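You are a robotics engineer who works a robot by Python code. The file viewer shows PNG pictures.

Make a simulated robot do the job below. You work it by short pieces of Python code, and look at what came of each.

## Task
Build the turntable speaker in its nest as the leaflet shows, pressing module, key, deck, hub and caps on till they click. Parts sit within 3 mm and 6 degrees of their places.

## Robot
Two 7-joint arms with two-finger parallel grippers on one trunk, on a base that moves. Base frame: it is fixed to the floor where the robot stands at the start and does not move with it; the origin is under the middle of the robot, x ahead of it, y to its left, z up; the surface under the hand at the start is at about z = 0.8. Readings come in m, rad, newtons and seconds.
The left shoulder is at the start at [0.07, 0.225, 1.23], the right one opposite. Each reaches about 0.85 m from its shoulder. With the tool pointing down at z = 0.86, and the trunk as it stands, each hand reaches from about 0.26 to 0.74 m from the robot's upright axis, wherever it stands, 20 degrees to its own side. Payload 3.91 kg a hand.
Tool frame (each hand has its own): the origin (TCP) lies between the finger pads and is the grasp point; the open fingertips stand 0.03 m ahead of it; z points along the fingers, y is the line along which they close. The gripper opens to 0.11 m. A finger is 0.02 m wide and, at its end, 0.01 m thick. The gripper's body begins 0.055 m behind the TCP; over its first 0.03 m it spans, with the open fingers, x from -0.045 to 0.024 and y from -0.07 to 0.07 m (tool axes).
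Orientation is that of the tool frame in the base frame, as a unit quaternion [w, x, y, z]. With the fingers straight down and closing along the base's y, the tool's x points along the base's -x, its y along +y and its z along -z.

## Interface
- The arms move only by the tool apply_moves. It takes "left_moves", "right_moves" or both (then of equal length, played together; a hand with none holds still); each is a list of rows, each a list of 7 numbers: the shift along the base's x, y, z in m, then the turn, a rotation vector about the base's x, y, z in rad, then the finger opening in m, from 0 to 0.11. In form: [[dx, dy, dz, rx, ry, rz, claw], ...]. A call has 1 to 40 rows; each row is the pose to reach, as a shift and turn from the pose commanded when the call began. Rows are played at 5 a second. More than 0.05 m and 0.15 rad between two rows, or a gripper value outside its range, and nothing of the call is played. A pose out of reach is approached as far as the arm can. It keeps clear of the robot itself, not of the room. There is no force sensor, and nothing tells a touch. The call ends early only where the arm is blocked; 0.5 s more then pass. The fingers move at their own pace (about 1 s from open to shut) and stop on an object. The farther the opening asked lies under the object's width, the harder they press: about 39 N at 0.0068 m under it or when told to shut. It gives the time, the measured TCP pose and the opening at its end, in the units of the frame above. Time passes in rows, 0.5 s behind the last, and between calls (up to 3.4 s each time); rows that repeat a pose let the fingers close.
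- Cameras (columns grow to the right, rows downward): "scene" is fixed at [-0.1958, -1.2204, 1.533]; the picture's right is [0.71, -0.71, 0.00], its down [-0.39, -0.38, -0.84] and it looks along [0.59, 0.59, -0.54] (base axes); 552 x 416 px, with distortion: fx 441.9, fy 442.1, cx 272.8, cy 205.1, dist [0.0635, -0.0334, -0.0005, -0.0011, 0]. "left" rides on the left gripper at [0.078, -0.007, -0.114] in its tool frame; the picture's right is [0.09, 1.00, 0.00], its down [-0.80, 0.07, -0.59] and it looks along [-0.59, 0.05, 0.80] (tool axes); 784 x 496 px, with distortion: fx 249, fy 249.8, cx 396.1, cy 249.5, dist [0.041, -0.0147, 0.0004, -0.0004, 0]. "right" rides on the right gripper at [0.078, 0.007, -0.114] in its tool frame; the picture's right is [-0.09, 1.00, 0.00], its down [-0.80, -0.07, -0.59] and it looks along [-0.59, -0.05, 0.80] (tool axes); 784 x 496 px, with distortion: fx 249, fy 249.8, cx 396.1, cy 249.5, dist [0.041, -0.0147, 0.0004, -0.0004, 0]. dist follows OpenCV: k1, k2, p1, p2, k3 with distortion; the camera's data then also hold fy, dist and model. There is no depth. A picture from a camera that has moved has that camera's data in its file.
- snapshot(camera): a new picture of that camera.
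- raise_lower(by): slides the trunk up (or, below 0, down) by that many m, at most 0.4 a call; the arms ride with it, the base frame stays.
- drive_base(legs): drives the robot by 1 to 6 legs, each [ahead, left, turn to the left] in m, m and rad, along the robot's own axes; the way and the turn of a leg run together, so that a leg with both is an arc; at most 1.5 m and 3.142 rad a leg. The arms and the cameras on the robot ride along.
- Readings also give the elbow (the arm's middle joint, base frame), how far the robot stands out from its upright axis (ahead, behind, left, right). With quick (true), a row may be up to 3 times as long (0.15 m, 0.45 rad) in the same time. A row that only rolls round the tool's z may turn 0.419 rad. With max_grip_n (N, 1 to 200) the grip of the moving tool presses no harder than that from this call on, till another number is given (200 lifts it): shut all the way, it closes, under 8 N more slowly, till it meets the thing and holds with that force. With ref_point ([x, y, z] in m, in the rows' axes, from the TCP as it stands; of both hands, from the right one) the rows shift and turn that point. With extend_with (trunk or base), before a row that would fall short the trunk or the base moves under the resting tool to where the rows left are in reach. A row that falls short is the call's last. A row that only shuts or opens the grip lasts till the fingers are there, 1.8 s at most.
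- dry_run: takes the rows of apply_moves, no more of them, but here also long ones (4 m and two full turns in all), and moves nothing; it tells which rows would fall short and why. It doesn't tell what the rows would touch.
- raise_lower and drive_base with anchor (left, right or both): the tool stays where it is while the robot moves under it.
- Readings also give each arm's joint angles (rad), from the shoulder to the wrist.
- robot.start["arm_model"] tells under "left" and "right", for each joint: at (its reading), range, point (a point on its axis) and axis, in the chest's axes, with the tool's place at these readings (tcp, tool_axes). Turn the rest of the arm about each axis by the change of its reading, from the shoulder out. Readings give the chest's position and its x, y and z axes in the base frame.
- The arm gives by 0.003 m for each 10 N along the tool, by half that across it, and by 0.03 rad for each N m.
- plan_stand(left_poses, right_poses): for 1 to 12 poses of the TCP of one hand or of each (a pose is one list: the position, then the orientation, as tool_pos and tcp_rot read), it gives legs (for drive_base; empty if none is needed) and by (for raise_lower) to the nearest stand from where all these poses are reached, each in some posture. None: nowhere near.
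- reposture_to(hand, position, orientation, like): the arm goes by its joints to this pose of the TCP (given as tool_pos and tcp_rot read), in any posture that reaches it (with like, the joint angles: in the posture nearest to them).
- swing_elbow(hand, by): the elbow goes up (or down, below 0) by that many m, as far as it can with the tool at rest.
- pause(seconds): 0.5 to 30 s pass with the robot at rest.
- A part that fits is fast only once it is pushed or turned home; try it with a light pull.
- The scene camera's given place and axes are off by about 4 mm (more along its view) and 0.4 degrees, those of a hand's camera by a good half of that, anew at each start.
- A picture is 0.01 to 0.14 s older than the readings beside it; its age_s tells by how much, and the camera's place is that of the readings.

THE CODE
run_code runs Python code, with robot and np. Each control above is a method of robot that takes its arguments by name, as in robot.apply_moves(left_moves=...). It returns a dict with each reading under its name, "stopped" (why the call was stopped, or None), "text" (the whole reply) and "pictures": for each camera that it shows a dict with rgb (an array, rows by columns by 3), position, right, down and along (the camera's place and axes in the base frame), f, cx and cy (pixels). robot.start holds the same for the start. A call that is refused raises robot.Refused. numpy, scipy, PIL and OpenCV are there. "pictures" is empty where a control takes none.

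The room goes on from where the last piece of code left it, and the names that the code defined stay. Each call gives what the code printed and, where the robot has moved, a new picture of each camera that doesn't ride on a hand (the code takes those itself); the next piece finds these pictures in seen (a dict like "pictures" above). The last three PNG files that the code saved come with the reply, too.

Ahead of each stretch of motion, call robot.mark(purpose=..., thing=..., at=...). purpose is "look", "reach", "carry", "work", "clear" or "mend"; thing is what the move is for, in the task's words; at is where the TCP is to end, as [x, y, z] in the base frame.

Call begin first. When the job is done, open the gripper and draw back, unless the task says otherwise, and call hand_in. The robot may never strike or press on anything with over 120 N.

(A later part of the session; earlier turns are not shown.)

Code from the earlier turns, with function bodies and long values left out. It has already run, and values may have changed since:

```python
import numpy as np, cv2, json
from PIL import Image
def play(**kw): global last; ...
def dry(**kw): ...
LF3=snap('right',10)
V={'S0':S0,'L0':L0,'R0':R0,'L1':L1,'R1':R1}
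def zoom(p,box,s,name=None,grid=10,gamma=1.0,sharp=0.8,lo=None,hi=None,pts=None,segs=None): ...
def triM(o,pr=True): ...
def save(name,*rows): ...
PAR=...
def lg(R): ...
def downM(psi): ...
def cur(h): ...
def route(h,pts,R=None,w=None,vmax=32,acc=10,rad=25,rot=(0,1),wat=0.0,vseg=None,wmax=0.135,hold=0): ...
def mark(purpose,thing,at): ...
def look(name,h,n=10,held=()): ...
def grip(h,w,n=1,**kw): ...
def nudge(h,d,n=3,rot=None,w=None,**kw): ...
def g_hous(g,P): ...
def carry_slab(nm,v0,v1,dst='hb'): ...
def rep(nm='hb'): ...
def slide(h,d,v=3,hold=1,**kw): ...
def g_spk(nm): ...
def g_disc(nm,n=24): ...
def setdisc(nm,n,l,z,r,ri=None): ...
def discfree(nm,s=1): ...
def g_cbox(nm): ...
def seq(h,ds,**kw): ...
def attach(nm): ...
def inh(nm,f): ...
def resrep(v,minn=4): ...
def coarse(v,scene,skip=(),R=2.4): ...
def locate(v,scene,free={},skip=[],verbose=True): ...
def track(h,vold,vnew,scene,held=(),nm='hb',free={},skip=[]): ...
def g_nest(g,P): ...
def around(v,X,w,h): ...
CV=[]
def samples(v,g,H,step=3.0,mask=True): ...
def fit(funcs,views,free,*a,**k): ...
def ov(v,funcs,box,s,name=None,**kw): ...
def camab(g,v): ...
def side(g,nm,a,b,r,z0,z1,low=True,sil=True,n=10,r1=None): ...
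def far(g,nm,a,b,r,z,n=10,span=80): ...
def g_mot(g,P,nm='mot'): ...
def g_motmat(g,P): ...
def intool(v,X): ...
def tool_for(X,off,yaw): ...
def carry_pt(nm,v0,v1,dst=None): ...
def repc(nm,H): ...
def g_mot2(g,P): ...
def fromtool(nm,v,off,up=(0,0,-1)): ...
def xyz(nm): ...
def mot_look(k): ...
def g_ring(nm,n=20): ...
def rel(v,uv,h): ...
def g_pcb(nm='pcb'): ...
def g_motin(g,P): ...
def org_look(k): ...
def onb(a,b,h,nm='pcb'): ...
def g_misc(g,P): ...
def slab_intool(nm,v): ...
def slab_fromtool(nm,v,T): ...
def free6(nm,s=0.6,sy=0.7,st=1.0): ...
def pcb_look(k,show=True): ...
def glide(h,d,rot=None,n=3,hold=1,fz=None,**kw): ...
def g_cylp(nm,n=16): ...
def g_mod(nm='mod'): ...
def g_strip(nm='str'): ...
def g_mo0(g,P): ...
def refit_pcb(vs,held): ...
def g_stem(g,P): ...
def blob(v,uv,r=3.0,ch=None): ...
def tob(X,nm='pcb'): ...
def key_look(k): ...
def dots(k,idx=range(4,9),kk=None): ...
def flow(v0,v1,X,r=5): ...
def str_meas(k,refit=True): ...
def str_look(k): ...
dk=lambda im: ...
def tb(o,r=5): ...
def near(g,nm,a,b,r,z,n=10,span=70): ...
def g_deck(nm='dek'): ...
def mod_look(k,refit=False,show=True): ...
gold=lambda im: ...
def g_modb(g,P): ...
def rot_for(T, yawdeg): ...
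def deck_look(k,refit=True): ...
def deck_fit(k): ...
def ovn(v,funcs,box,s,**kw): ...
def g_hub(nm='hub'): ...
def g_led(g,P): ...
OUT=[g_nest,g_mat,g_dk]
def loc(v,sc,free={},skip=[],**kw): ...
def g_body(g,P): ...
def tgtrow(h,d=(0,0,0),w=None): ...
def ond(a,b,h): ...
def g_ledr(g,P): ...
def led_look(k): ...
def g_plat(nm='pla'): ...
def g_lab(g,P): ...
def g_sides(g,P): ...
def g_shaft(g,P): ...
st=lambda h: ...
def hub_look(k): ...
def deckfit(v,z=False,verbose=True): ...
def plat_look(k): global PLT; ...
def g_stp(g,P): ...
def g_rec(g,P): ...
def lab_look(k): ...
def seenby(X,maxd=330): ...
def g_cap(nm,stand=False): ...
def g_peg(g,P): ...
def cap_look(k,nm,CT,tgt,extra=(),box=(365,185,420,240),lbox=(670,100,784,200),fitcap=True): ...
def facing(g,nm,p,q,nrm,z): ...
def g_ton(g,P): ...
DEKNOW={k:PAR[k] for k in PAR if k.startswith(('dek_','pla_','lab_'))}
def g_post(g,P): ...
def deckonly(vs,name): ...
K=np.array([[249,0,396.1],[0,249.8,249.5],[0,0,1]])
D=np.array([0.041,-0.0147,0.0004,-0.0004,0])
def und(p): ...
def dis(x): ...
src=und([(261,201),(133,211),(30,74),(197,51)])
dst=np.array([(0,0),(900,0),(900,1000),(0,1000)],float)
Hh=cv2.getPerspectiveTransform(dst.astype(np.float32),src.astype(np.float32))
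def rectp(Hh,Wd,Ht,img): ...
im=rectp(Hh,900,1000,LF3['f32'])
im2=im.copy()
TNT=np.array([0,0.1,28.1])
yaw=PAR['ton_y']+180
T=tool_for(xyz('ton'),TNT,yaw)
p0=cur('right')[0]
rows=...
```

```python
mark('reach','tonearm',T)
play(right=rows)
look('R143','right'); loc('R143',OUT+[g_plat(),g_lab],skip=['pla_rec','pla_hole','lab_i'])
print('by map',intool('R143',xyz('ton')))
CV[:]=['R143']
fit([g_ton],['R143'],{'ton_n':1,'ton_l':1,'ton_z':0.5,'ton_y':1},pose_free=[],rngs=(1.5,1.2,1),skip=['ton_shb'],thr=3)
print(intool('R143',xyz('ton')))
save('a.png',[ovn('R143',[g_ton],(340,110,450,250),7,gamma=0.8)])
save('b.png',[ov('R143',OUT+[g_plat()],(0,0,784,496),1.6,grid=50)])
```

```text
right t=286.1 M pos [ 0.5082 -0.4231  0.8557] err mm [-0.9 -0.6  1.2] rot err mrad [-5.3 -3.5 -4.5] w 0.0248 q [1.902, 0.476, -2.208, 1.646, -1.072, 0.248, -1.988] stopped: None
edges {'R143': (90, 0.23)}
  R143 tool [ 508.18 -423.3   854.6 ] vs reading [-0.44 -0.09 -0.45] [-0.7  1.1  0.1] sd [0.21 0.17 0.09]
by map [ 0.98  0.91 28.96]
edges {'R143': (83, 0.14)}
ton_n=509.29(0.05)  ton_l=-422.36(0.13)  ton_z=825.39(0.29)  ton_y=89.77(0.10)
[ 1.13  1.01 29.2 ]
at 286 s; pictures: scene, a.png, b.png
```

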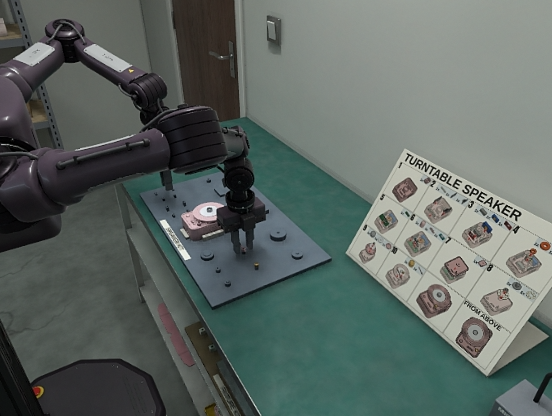

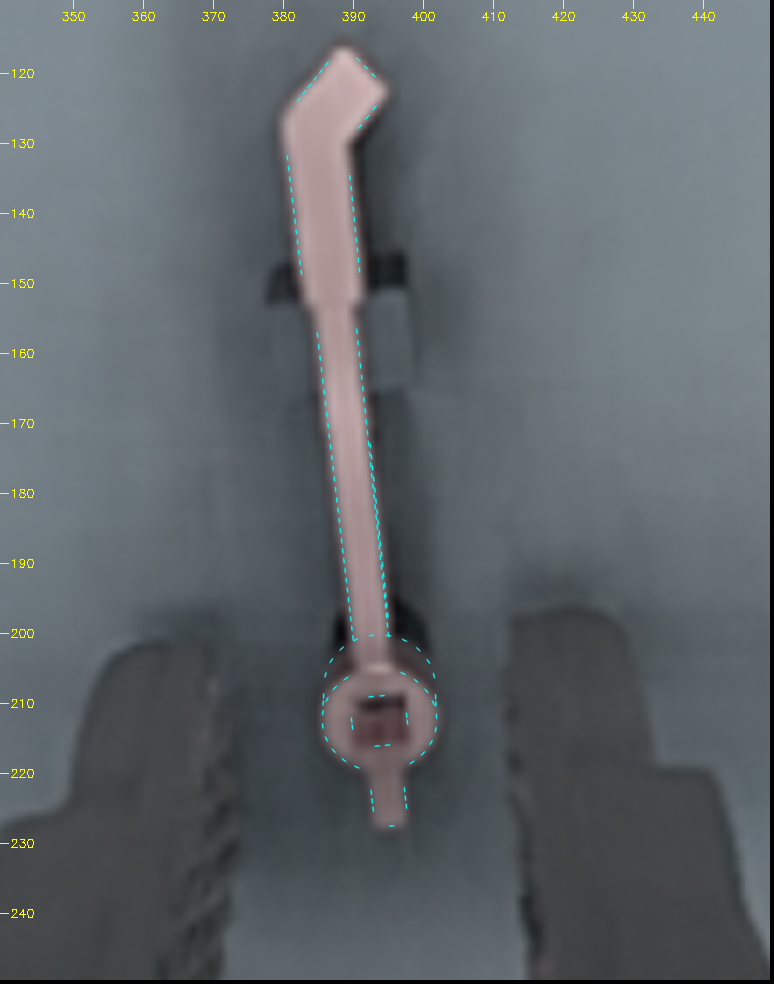

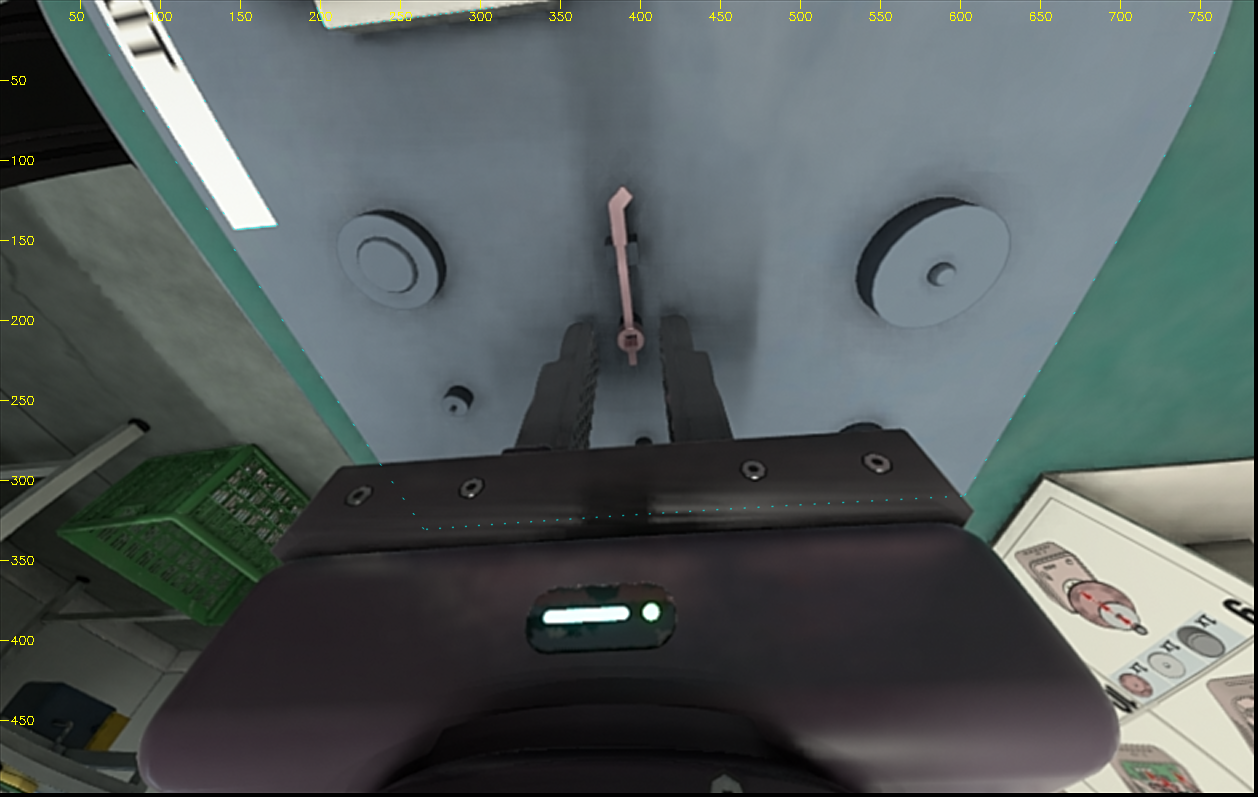

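```python
nudge('right',(0.7,0.6,-1.0),n=2)
grip('right',0,max_grip_n=22)
look('R144','right'); loc('R144',OUT+[g_plat(),g_lab],skip=['pla_rec','pla_hole','lab_i'])
CV[:]=['R144']
fit([g_ton],['R144'],{'ton_n':1,'ton_l':1,'ton_z':0.3,'ton_y':2,'ton_ta':0.5},pose_free=[],rngs=(2,1.5,1.2,1),skip=['ton_shb','ton_rs'],thr=3)
print(intool('R144',xyz('ton')))
save('a.png',[ovn('R144',[g_ton],(340,110,450,250),7,gamma=0.8)])
```

```text
right t=286.6 M pos [ 0.5097 -0.4225  0.8536] err mm [-0.1 -0.7  0.1] rot err mrad [-3.7 -4.8 -4.5] w 0.0248 q [1.899, 0.473, -2.208, 1.639, -1.07, 0.25, -1.988] stopped: None
right t=288.0 M pos [ 0.5091 -0.4219  0.8547] err mm [-0.7  0.   1.2] rot err mrad [-4.  -1.9 -4.5] w 0.0092 q [1.897, 0.469, -2.206, 1.635, -1.072, 0.253, -1.988] stopped: None
edges {'R144': (101, 0.25)}
  R144 tool [ 509.1  -422.07  853.45] vs reading [-0.58  0.02 -0.49] [-0.8  1.7 -0.1] sd [0.21 0.17 0.09]
edges {'R144': (60, 0.15)}
ton_n=508.94(0.09)  ton_l=-422.06(0.13)  ton_z=825.36(0.26)  ton_y=89.53(0.14)  ton_ta=-0.02(0.45)
[ 0.18 -0.16 28.09]
at 288 s; pictures: scene, a.png
```

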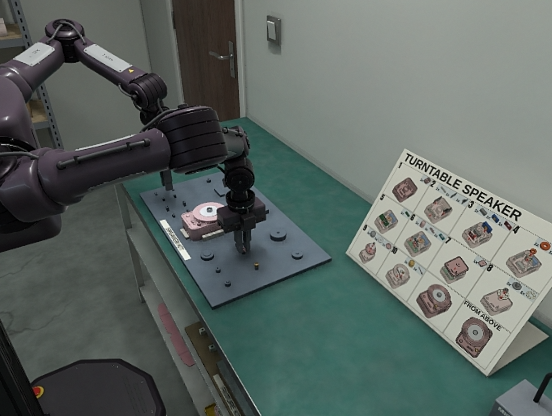

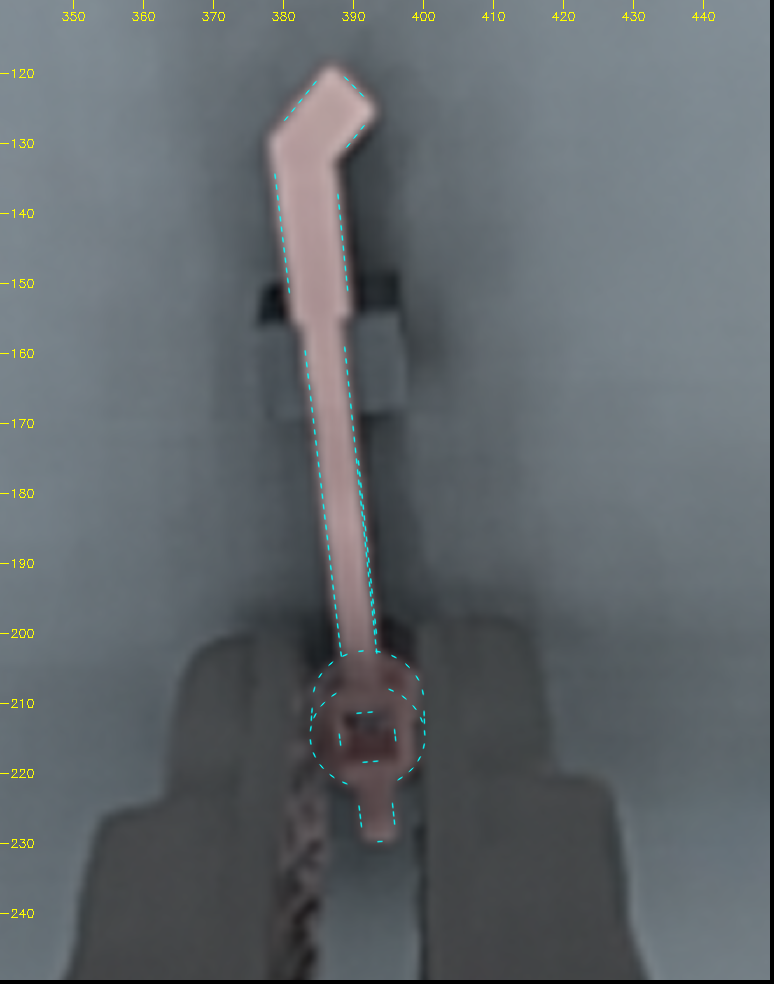

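```python
TNS=slab_intool('ton','R144'); print(np.round(TNS,3))
POST=ond(PAR['dk_pa'],PAR['dk_pb'],0); print(POST)
tyaw=PAR['dek_y']+80.0
Rt=rot_for(TNS,tyaw); print(np.round(lg(Rt@downM(tyaw+180).T)*1000,1))
Rt=downM(tyaw+180+np.degrees(lg(Rt@downM(tyaw+180).T)[2]))
T=tool_for(POST+[0,0,19.3+2.7+6.85],TNS[0],Rt); print(T)
p0=cur('right')[0]
rows=route('right',[p0+[0,0,34],(p0[0]-17,p0[1]+34,915),(T[0]+5,T[1]-9,915),T],Rt,rad=[14,18,7],vseg=[10,20,32,7],rot=(0.25,0.9),hold=1)
dry(right=rows)
mark('carry','tonearm',T-[0,0,14.8])
play(right=rows)
SK2=['pla_rec','pla_hole','lab_i']
def ton_look(k,free=True):
    R_,L_='R%d'%k,'L%d'%k
    look(R_,'right',held=[(-12.5,6,-5.6,5.6,27,36),(0,55,-3.5,7,28,33)]); look(L_,'left')
    loc(R_,OUT+[g_plat(),g_lab],skip=SK2); V[R_]['held']=(); loc(L_,OUT+[g_plat(),g_lab],skip=SK2+['dek_post'])
    slab_fromtool('ton',R_,TNS); CV[:]=[R_,L_]
    print('nominal',np.round(tob(xyz('ton'),'dek'),2),round(PAR['ton_y']-PAR['dek_y'],2))
    if free: fit([g_ton],[R_,L_],{'ton_n':0.5,'ton_l':0.5,'ton_z':0.5,'ton_y':2,'ton_ta':1.5},pose_free=[],rngs=(1.5,1.2,1),skip=['ton_shb','ton_rs',(L_,'ton_ring'),(L_,'ton_sq'),(L_,'ton_t')],thr=3)
    print('in tool',intool(R_,xyz('ton')),'on deck',np.round(tob(xyz('ton'),'dek'),2),round(PAR['ton_y']-PAR['dek_y'],2),'post',round(PAR['dk_pa'],2),round(PAR['dk_pb'],2),'cmd',np.round(cur('right')[0],2))
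    CV[:]=[R_]
    save('a.png',[ov(R_,OUT+[g_plat(),g_lab,g_ton],(330,70,520,260),4,gamma=0.9),ovn(R_,[g_ton,g_post],(372,190,412,236),16,gamma=0.7)])
    CV[:]=[L_]
    save('b.png',[ovn(L_,[g_ton,g_post],(660,180,784,270),10,gamma=0.9)])
ton_look(145)
```

```text
[[ 1.7900e-01 -1.6300e-01  2.8087e+01]
 [ 1.0000e+00 -0.0000e+00 -6.0000e-03]
 [-0.0000e+00 -1.0000e+00 -0.0000e+00]]
[ 441.63090838 -302.43267951  850.01124938]
[-5.5  0.8 -0.3]
[ 441.75973533 -302.63808434  906.94786651]
every row is in reach
right t=290.6 M pos [ 0.4408 -0.3007  0.9092] err mm [-0.9  2.   2.3] rot err mrad [ 0.2 -5.6 -5.5] w 0.0092 q [1.927, 0.279, -1.97, 1.78, -1.21, 0.264, -1.47] stopped: None
edges {'R145': (317, 0.2)}
  R145 tool [ 441.53 -301.37  907.76] vs reading [-0.37 -0.55 -0.84] [-0.2  1.1 -0.7] sd [0.11 0.16 0.09]
edges {'L145': (345, 0.21)}
  L145 tool [431.44 -88.49 892.58] vs reading [ 0.26 -0.02  0.11] [-0.7 -0.2 -0.7] sd [0.18 0.13 0.1 ]
nominal [-28.69 -29.07  29.66] 79.68
edges {'R145': (59, 0.29), 'L145': (37, 0.61)}
ton_n=441.53(0.08)  ton_l=-301.40(0.11)  ton_z=879.30(0.26)  ton_y=79.45(0.13)  ton_ta=0.63(0.26)
in tool [-2.000e-02 -1.500e-01  2.846e+01] on deck [-28.71 -29.28  29.29] 79.7 post -28.6 -30.31 cmd [ 441.76 -302.64  906.95]
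at 291 s; pictures: scene, a.png, b.png
```

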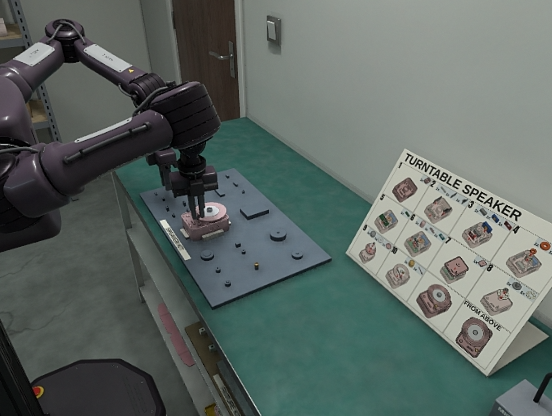

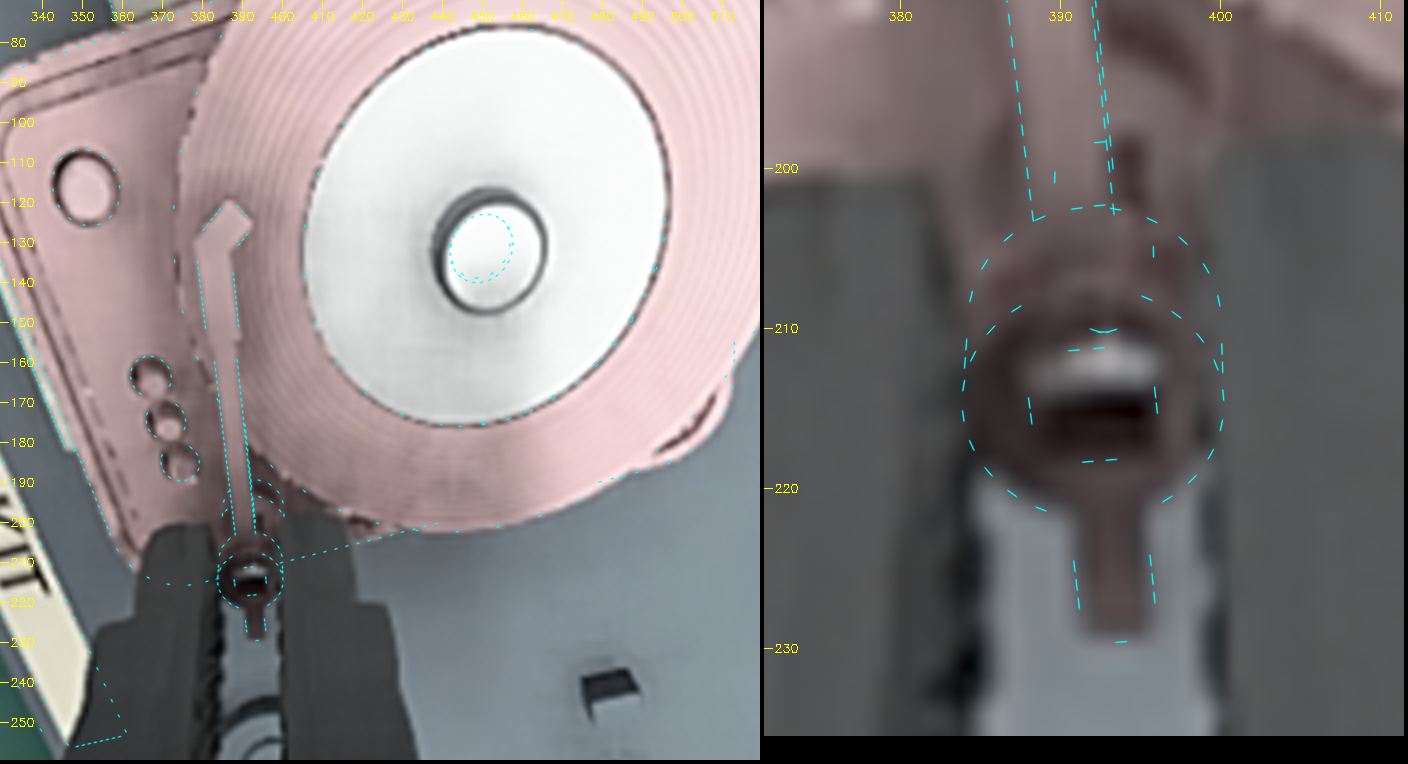

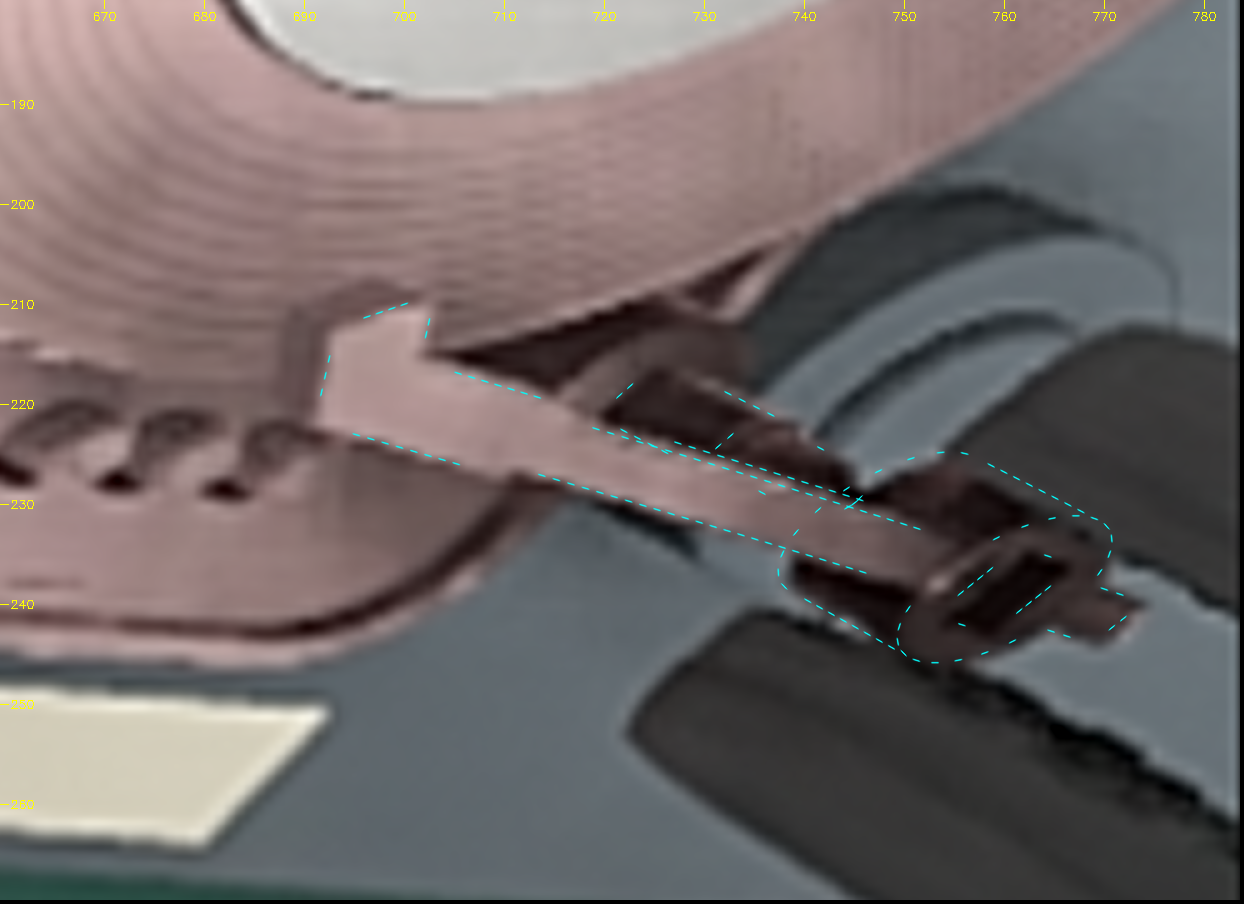

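```python
TNS=(np.array([0.08,-0.15,28.25]),TNS[1],TNS[2])
seq('right',[(0.05,-0.5,-1.5),(0.1,-0.6,-3.5),(0.1,-0.6,-5.5),(0.1,-0.6,-6.8),(0.1,-0.6,-6.8)])
ton_look(146)
```

```text
right t=292.0 M pos [ 0.4417 -0.303   0.9001] err mm [-0.2  0.2 -0. ] rot err mrad [ 0.2 -5.6 -5.5] w 0.0092 q [1.918, 0.276, -1.995, 1.78, -1.183, 0.251, -1.468] stopped: None
edges {'R146': (320, 0.23)}
  R146 tool [ 441.47 -302.97  899.88] vs reading [ 0.21 -0.22 -0.06] [-0.6 -1.  -0.4] sd [0.1  0.15 0.08]
edges {'L146': (341, 0.21)}
  L146 tool [431.27 -88.44 892.5 ] vs reading [0.32 0.04 0.13] [-0.6 -0.8 -0.2] sd [0.18 0.13 0.1 ]
nominal [-28.75 -30.78  21.62] 79.72
edges {'R146': (59, 0.39), 'L146': (36, 0.29)}
ton_n=441.48(0.08)  ton_l=-303.03(0.12)  ton_z=871.33(0.26)  ton_y=79.55(0.12)  ton_ta=0.76(0.27)
in tool [-0.04 -0.14 28.55] on deck [-28.76 -30.9   21.32] 79.8 post -28.6 -30.31 cmd [ 441.86 -303.24  900.15]
at 292 s; pictures: scene, a.png, b.png
```

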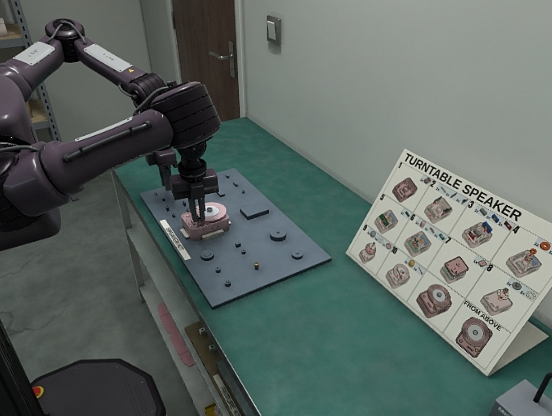

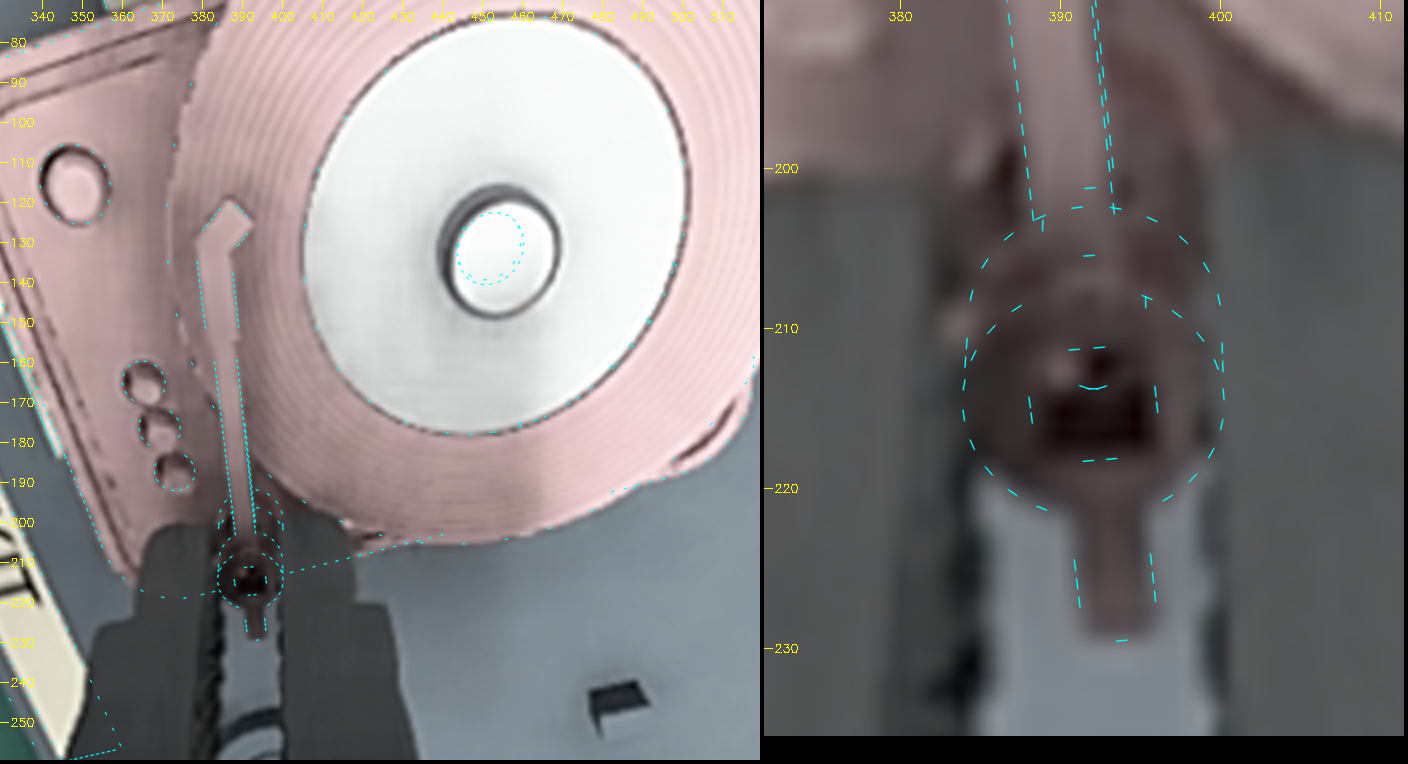

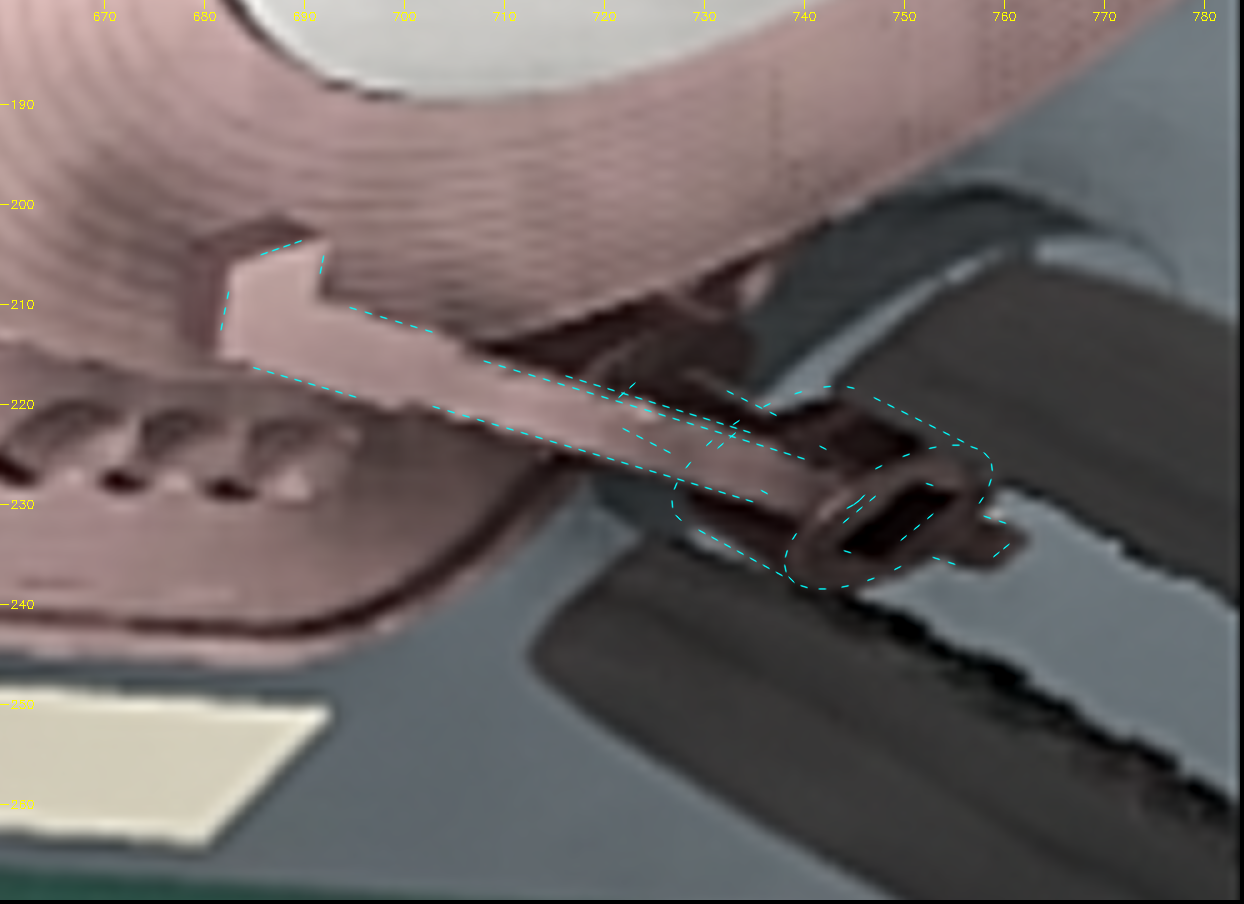

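```python
seq('right',[(0.1,0.5,-0.4),(0.1,0.5,-1.8),(0.1,0.5,-3.4),(0.1,0.5,-3.4)])
ton_look(147)
```

```text
right t=293.0 M pos [ 0.442  -0.3022  0.8968] err mm [0.  0.5 0.1] rot err mrad [ 0.2 -5.6 -5.5] w 0.0092 q [1.911, 0.274, -1.997, 1.777, -1.18, 0.244, -1.47] stopped: None
edges {'R147': (315, 0.22)}
  R147 tool [ 441.49 -302.56  896.6 ] vs reading [-0.55 -0.34  0.56] [-0.6  0.6 -0.3] sd [0.1  0.15 0.08]
edges {'L147': (337, 0.22)}
  L147 tool [431.4  -88.49 892.61] vs reading [0.3  0.06 0.  ] [-0.8 -0.2 -0.4] sd [0.18 0.13 0.1 ]
nominal [-28.73 -30.36  18.34] 79.7
edges {'R147': (56, 0.36), 'L147': (36, 0.15)}
ton_n=441.48(0.08)  ton_l=-302.60(0.12)  ton_z=868.08(0.27)  ton_y=79.52(0.13)  ton_ta=0.84(0.29)
in tool [-0.04 -0.16 28.52] on deck [-28.76 -30.48  18.07] 79.78 post -28.6 -30.31 cmd [ 441.96 -302.74  896.75]
at 293 s; pictures: scene, a.png, b.png
```

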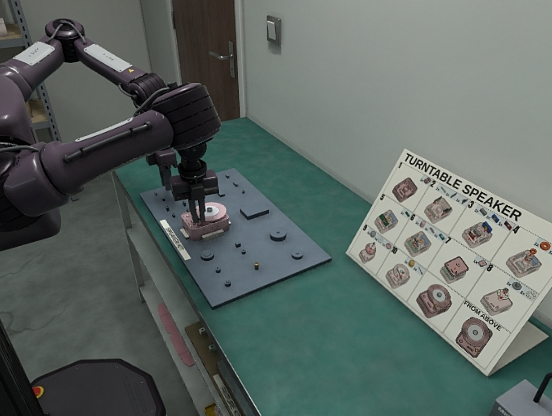

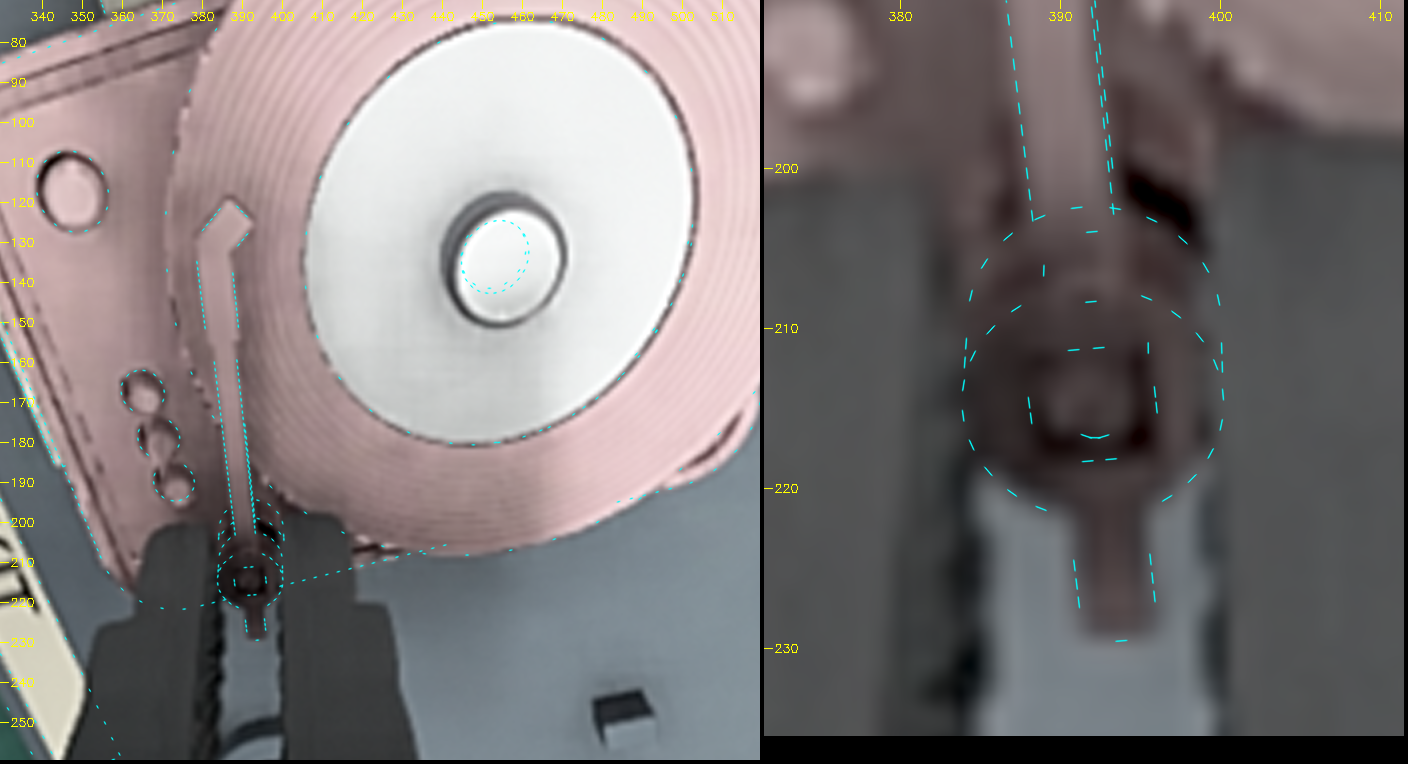

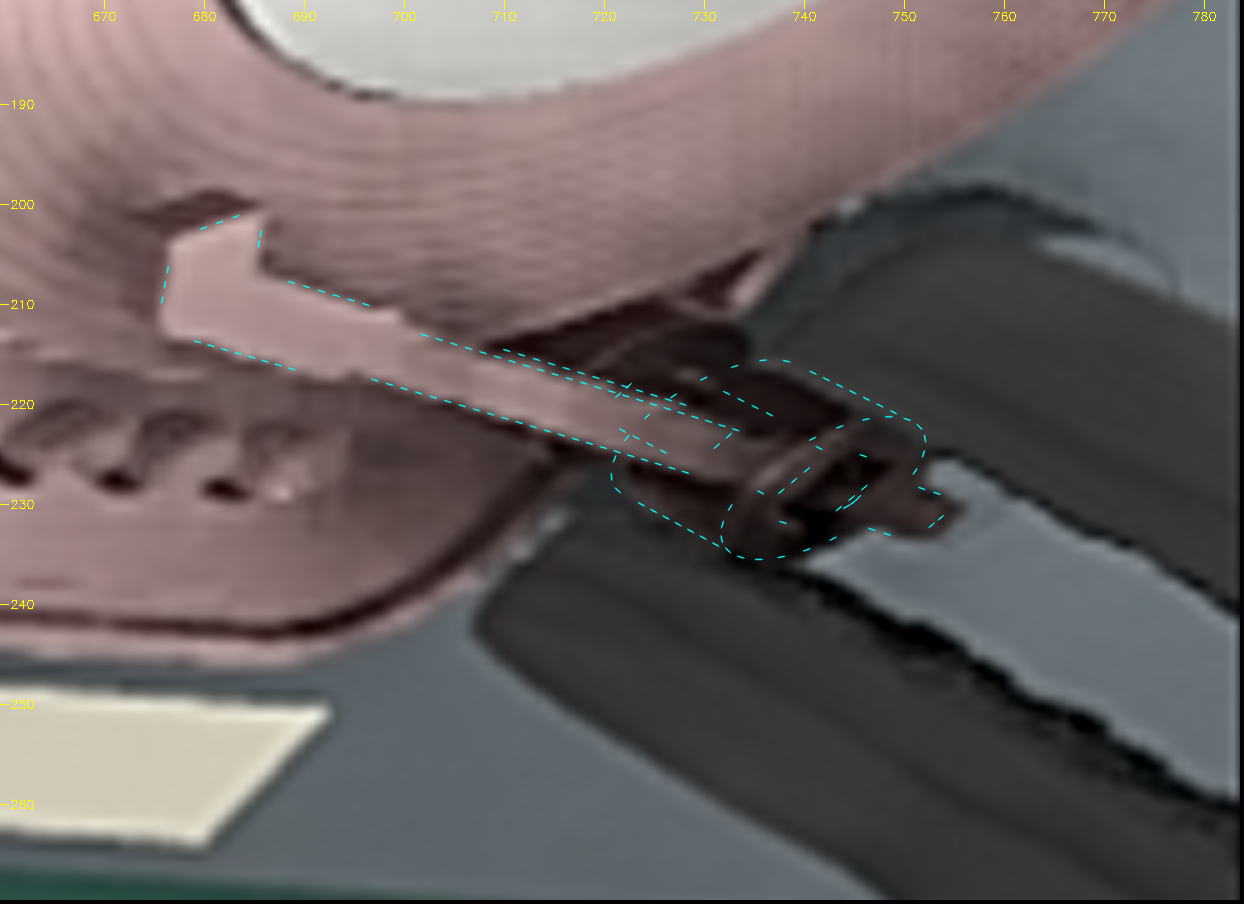

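```python
seq('right',[(0,0.1,-1.6),(0,0.1,-3.2),(0,0.1,-4.5),(0,0.1,-4.5)])
ton_look(148)
```

```text
right t=293.9 M pos [ 0.4407 -0.3032  0.8929] err mm [-1.3 -0.5  0.7] rot err mrad [ 0.2 -5.6 -5.5] w 0.0092 q [1.904, 0.272, -2.002, 1.777, -1.175, 0.236, -1.468] stopped: None
edges {'R148': (306, 0.24)}
  R148 tool [ 441.12 -302.72  892.46] vs reading [-0.24 -0.25 -0.07] [-0.2 -0.  -0.5] sd [0.1  0.14 0.08]
edges {'L148': (327, 0.21)}
  L148 tool [431.51 -88.46 892.54] vs reading [ 0.33  0.07 -0.03] [-0.8 -0.  -0.5] sd [0.18 0.13 0.1 ]
nominal [-29.08 -30.51  14.2 ] 79.7
edges {'R148': (59, 0.42), 'L148': (35, 0.19)}
ton_n=441.10(0.08)  ton_l=-302.72(0.12)  ton_z=863.85(0.27)  ton_y=79.55(0.13)  ton_ta=0.89(0.28)
in tool [-2.000e-02 -1.800e-01  2.861e+01] on deck [-29.13 -30.6   13.84] 79.8 post -28.6 -30.31 cmd [ 441.96 -302.64  892.25]
at 294 s; pictures: scene, a.png, b.png
```

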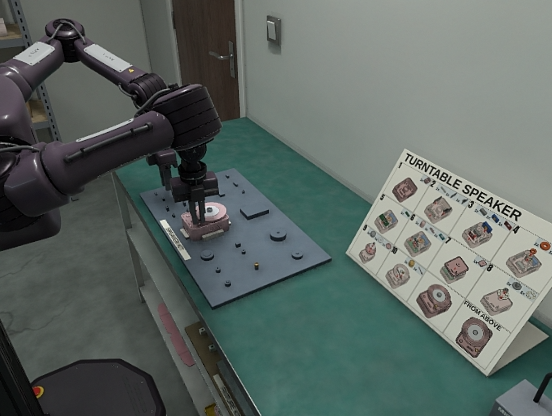

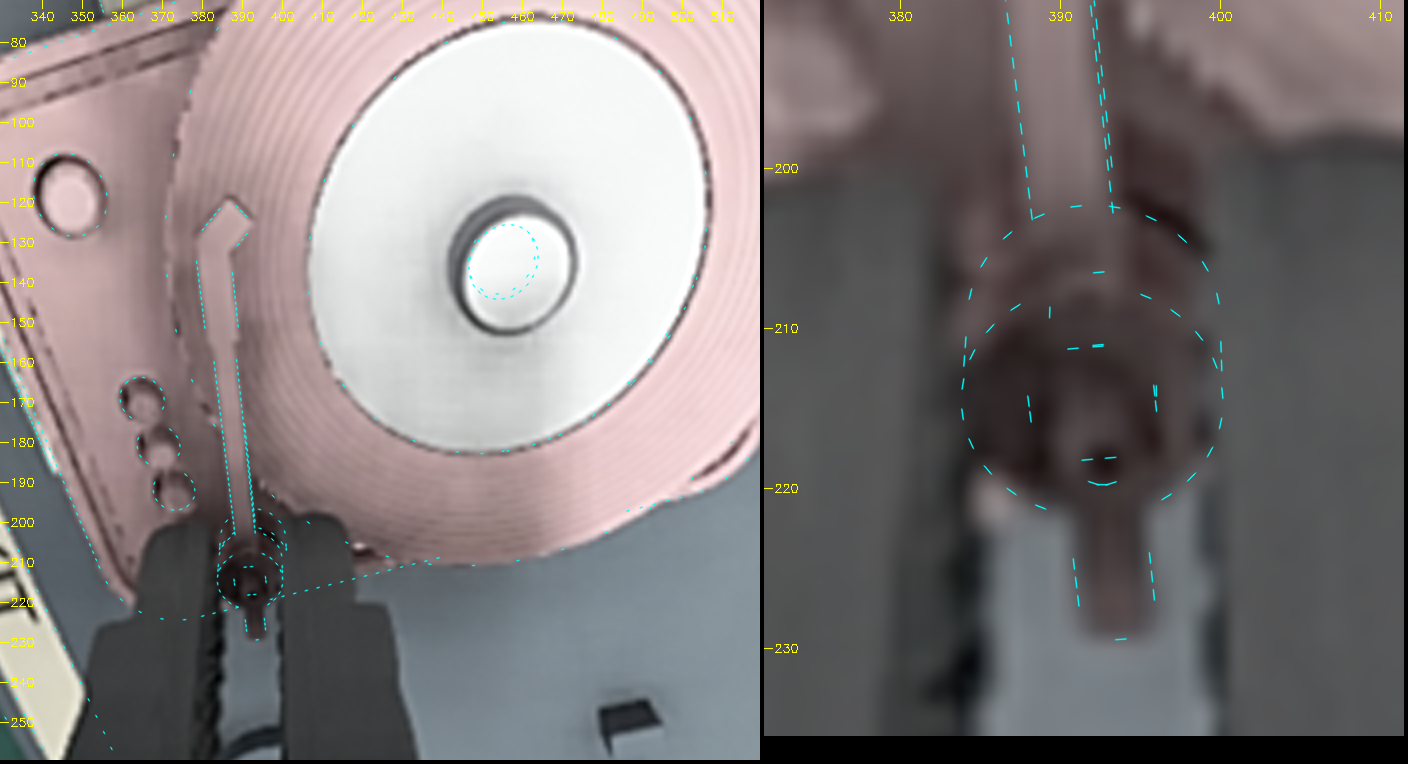

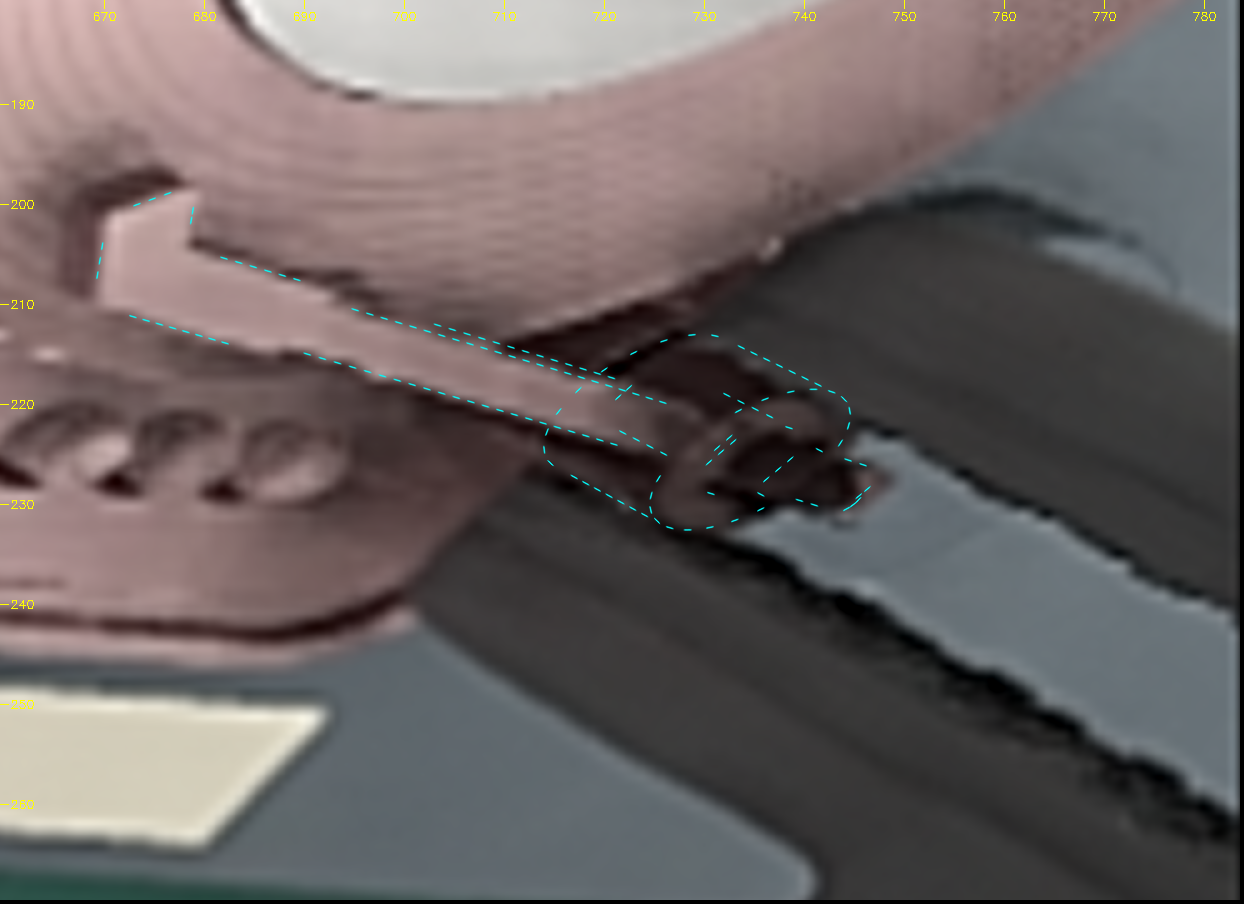

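```python
mark('clear','tonearm',(441.9,-302.6,906))
grip('right',22)
def tonseat(k,vs=None):
    R_,L_='R%d'%k,'L%d'%k
    look(R_,'right'); look(L_,'left'); loc(R_,OUT+[g_plat(),g_lab],skip=SK2+['dek_post']); loc(L_,OUT+[g_plat(),g_lab],skip=SK2+['dek_post'])
    vs=vs or [R_,L_]
    fit([g_ton],vs,{'ton_n':0.7,'ton_l':0.7,'ton_z':0.5,'ton_y':4,'ton_ta':2.5},pose_free=[],rngs=(2.5,1.8,1.2,1),skip=['ton_shb','ton_rs',(L_,'ton_sq'),(L_,'ton_t')],thr=3)
    print('on deck',np.round(tob(xyz('ton'),'dek'),2),round(PAR['ton_y']-PAR['dek_y'],2))
    CV[:]=[R_]; a=ovn(R_,[g_ton],(350,105,440,240),6,gamma=0.8); CV[:]=[L_]
    save('a.png',[a,ovn(L_,[g_ton],(655,180,765,250),8,gamma=0.9)])
tonseat(149)
X=np.array((508,-495,822.))
print([s for s in seenby(X,300) if s[0] in ('R3','R2','R28','R29','R35','R106','R107','R108','R135','R136','R142','R126','L19','L37','L45','R143','R144')])
vs=['R135','R108','R142','R106','R29']
save('b.png',[zoom(V[v],around(v,X,40,44),8,gamma=0.8) for v in vs])
```

```text
right t=294.7 M pos [ 0.4412 -0.3032  0.8932] err mm [-0.7 -0.6  1. ] rot err mrad [ 0.2 -5.6 -5.5] w 0.0221 q [1.904, 0.271, -2.002, 1.773, -1.176, 0.239, -1.471] stopped: None
edges {'R149': (304, 0.25)}
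  R149 tool [ 441.68 -302.81  892.87] vs reading [ 0.15 -0.05 -0.41] [-0.4  0.2 -0.5] sd [0.1  0.15 0.08]
edges {'L149': (329, 0.2)}
  L149 tool [431.47 -88.49 892.59] vs reading [ 0.38  0.06 -0.07] [-0.7  0.  -0.6] sd [0.18 0.13 0.1 ]
edges {'R149': (72, 0.4), 'L149': (55, 0.41)}
ton_n=441.39(0.06)  ton_l=-302.68(0.11)  ton_z=863.82(0.12)  ton_y=79.36(0.09)  ton_ta=-1.25(0.17)
on deck [-28.84 -30.56  13.81] 79.61
[('R28', 160, 500, 101, 69, 69), ('R29', 151, 506, 106, 67, 67), ('R35', 182, 444, 54, 81, 93), ('L37', 285, 708, 228, 32, 71), ('R106', 182, 445, 55, 81, 93), ('R107', 172, 637, 12, 54, 93), ('R126', 286, 738, 128, 38, 76), ('R135', 144, 345, 42, 81, -110), ('R136', 144, 345, 41, 81, -112), ('R142', 290, 729, 123, 39, 76)]
at 295 s; pictures: scene, a.png, b.png
```

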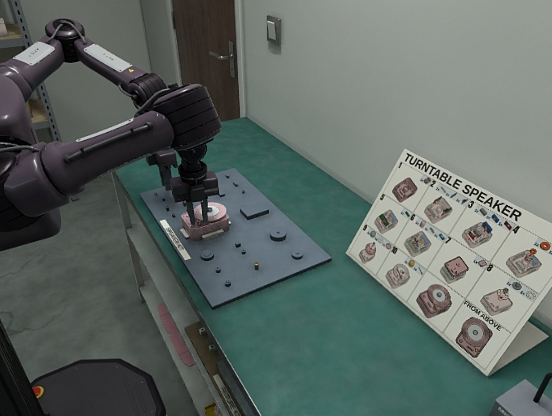

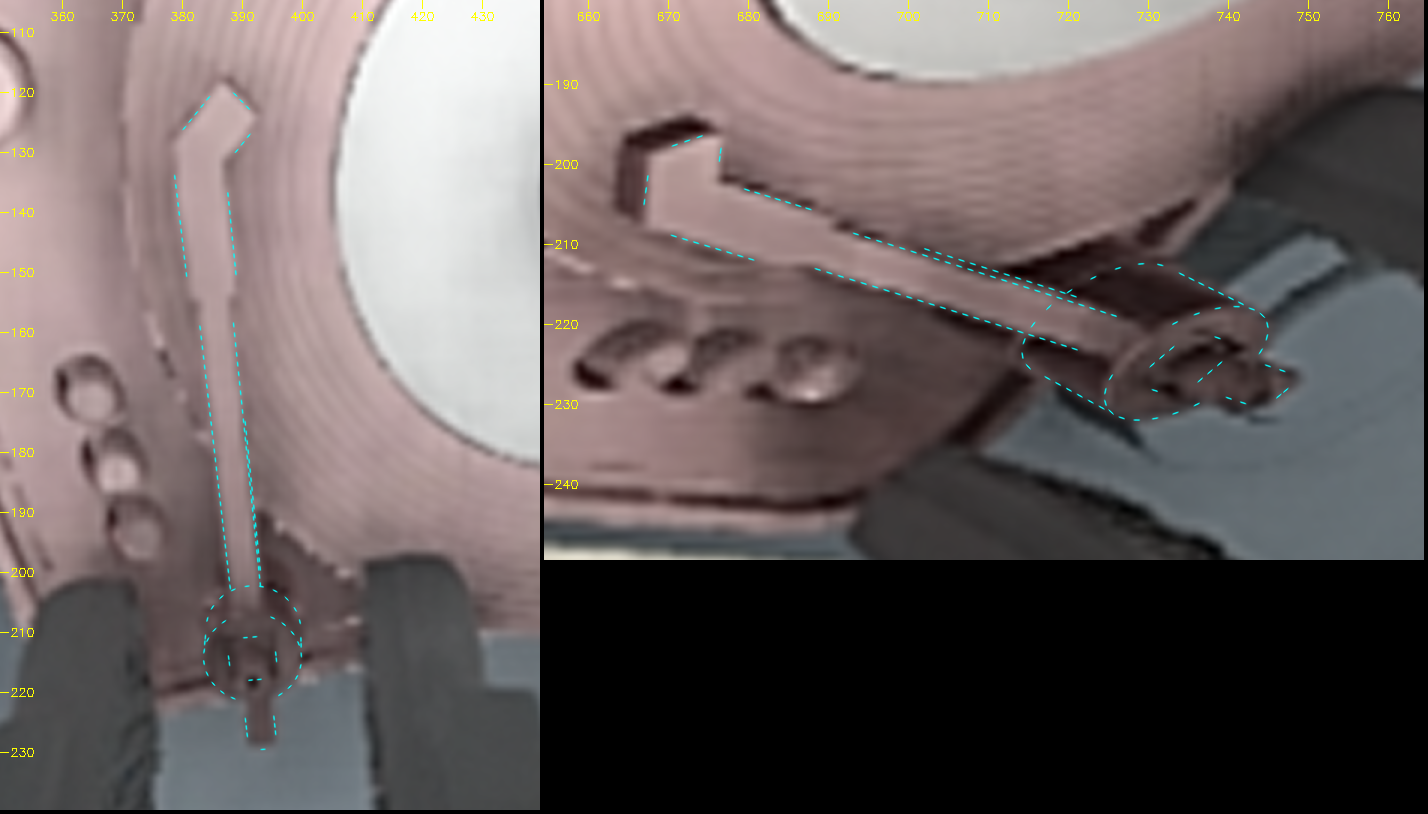

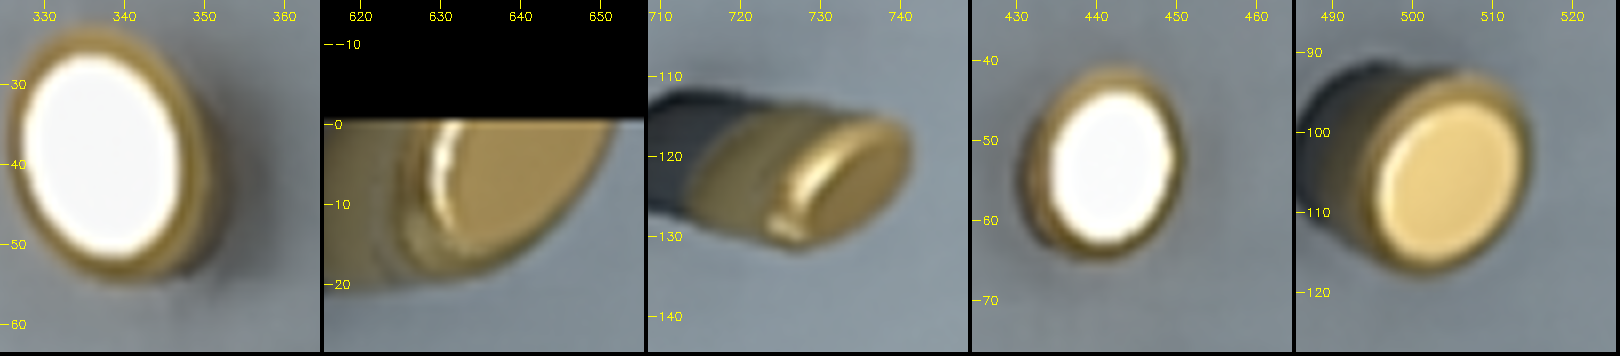

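```python
X=triM({'R135':(337,39),'R142':(734.5,124),'R106':(441.8,53.3),'R29':(504.5,106.3)})
PAR.update({'gc_n':X[0],'gc_l':X[1],'gc_z':X[2],'gc_r':5.5,'gc_c':1.3,'gc_H':9.0,'gc_sn':X[0],'gc_sl':X[1],'gc_sr':5.0,'gc_sz':810.0})
vs=['R135','R136','R142','R126','R106','R29','R28','R107','L37']
fit([g_cap('gc',True)],vs,{k:1.0 for k in ('gc_n','gc_l','gc_z','gc_r','gc_c','gc_H','gc_sn','gc_sl','gc_sr','gc_sz')},pose_free=[],rngs=(2,1.5,1.2,1,0.9),occl=False,thr=2,skip=[(v,s) for v in ('R135','R136','R106') for s in ('gc_st','gc_low','gc_sil','gc_ch')])
X=xyz('gc')-[0,0,7]
ims=[]
for v in ['R135','R29','R142','L37']:
    CV[:]=[v]; ims.append(ovn(v,[g_cap('gc',True)],around(v,X,50,46),8,gamma=0.8))
save('a.png',ims)
```

```text
[ 509.  -492.4  827. ] {'R135': [0.0, 0.0], 'R142': [-0.1, 0.1], 'R106': [-0.1, 0.0], 'R29': [0.1, -0.2]}
edges {'R135': (18, 0.26), 'R136': (18, 0.23), 'R142': (52, 0.13), 'R126': (54, 0.33), 'R106': (18, 0.2), 'R29': (47, 0.23), 'R28': (47, 0.43), 'R107': (39, 0.47), 'L37': (53, 0.21)}
gc_n=508.94(0.02)  gc_l=-492.39(0.02)  gc_z=827.07(0.04)  gc_r=5.11(0.02)  gc_c=1.18(0.03)  gc_H=8.49(0.08)  gc_sn=508.98(0.03)  gc_sl=-492.45(0.09)  gc_sr=4.70(0.04)  gc_sz=810.12(0.11)
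at 295 s; pictures: a.png
```

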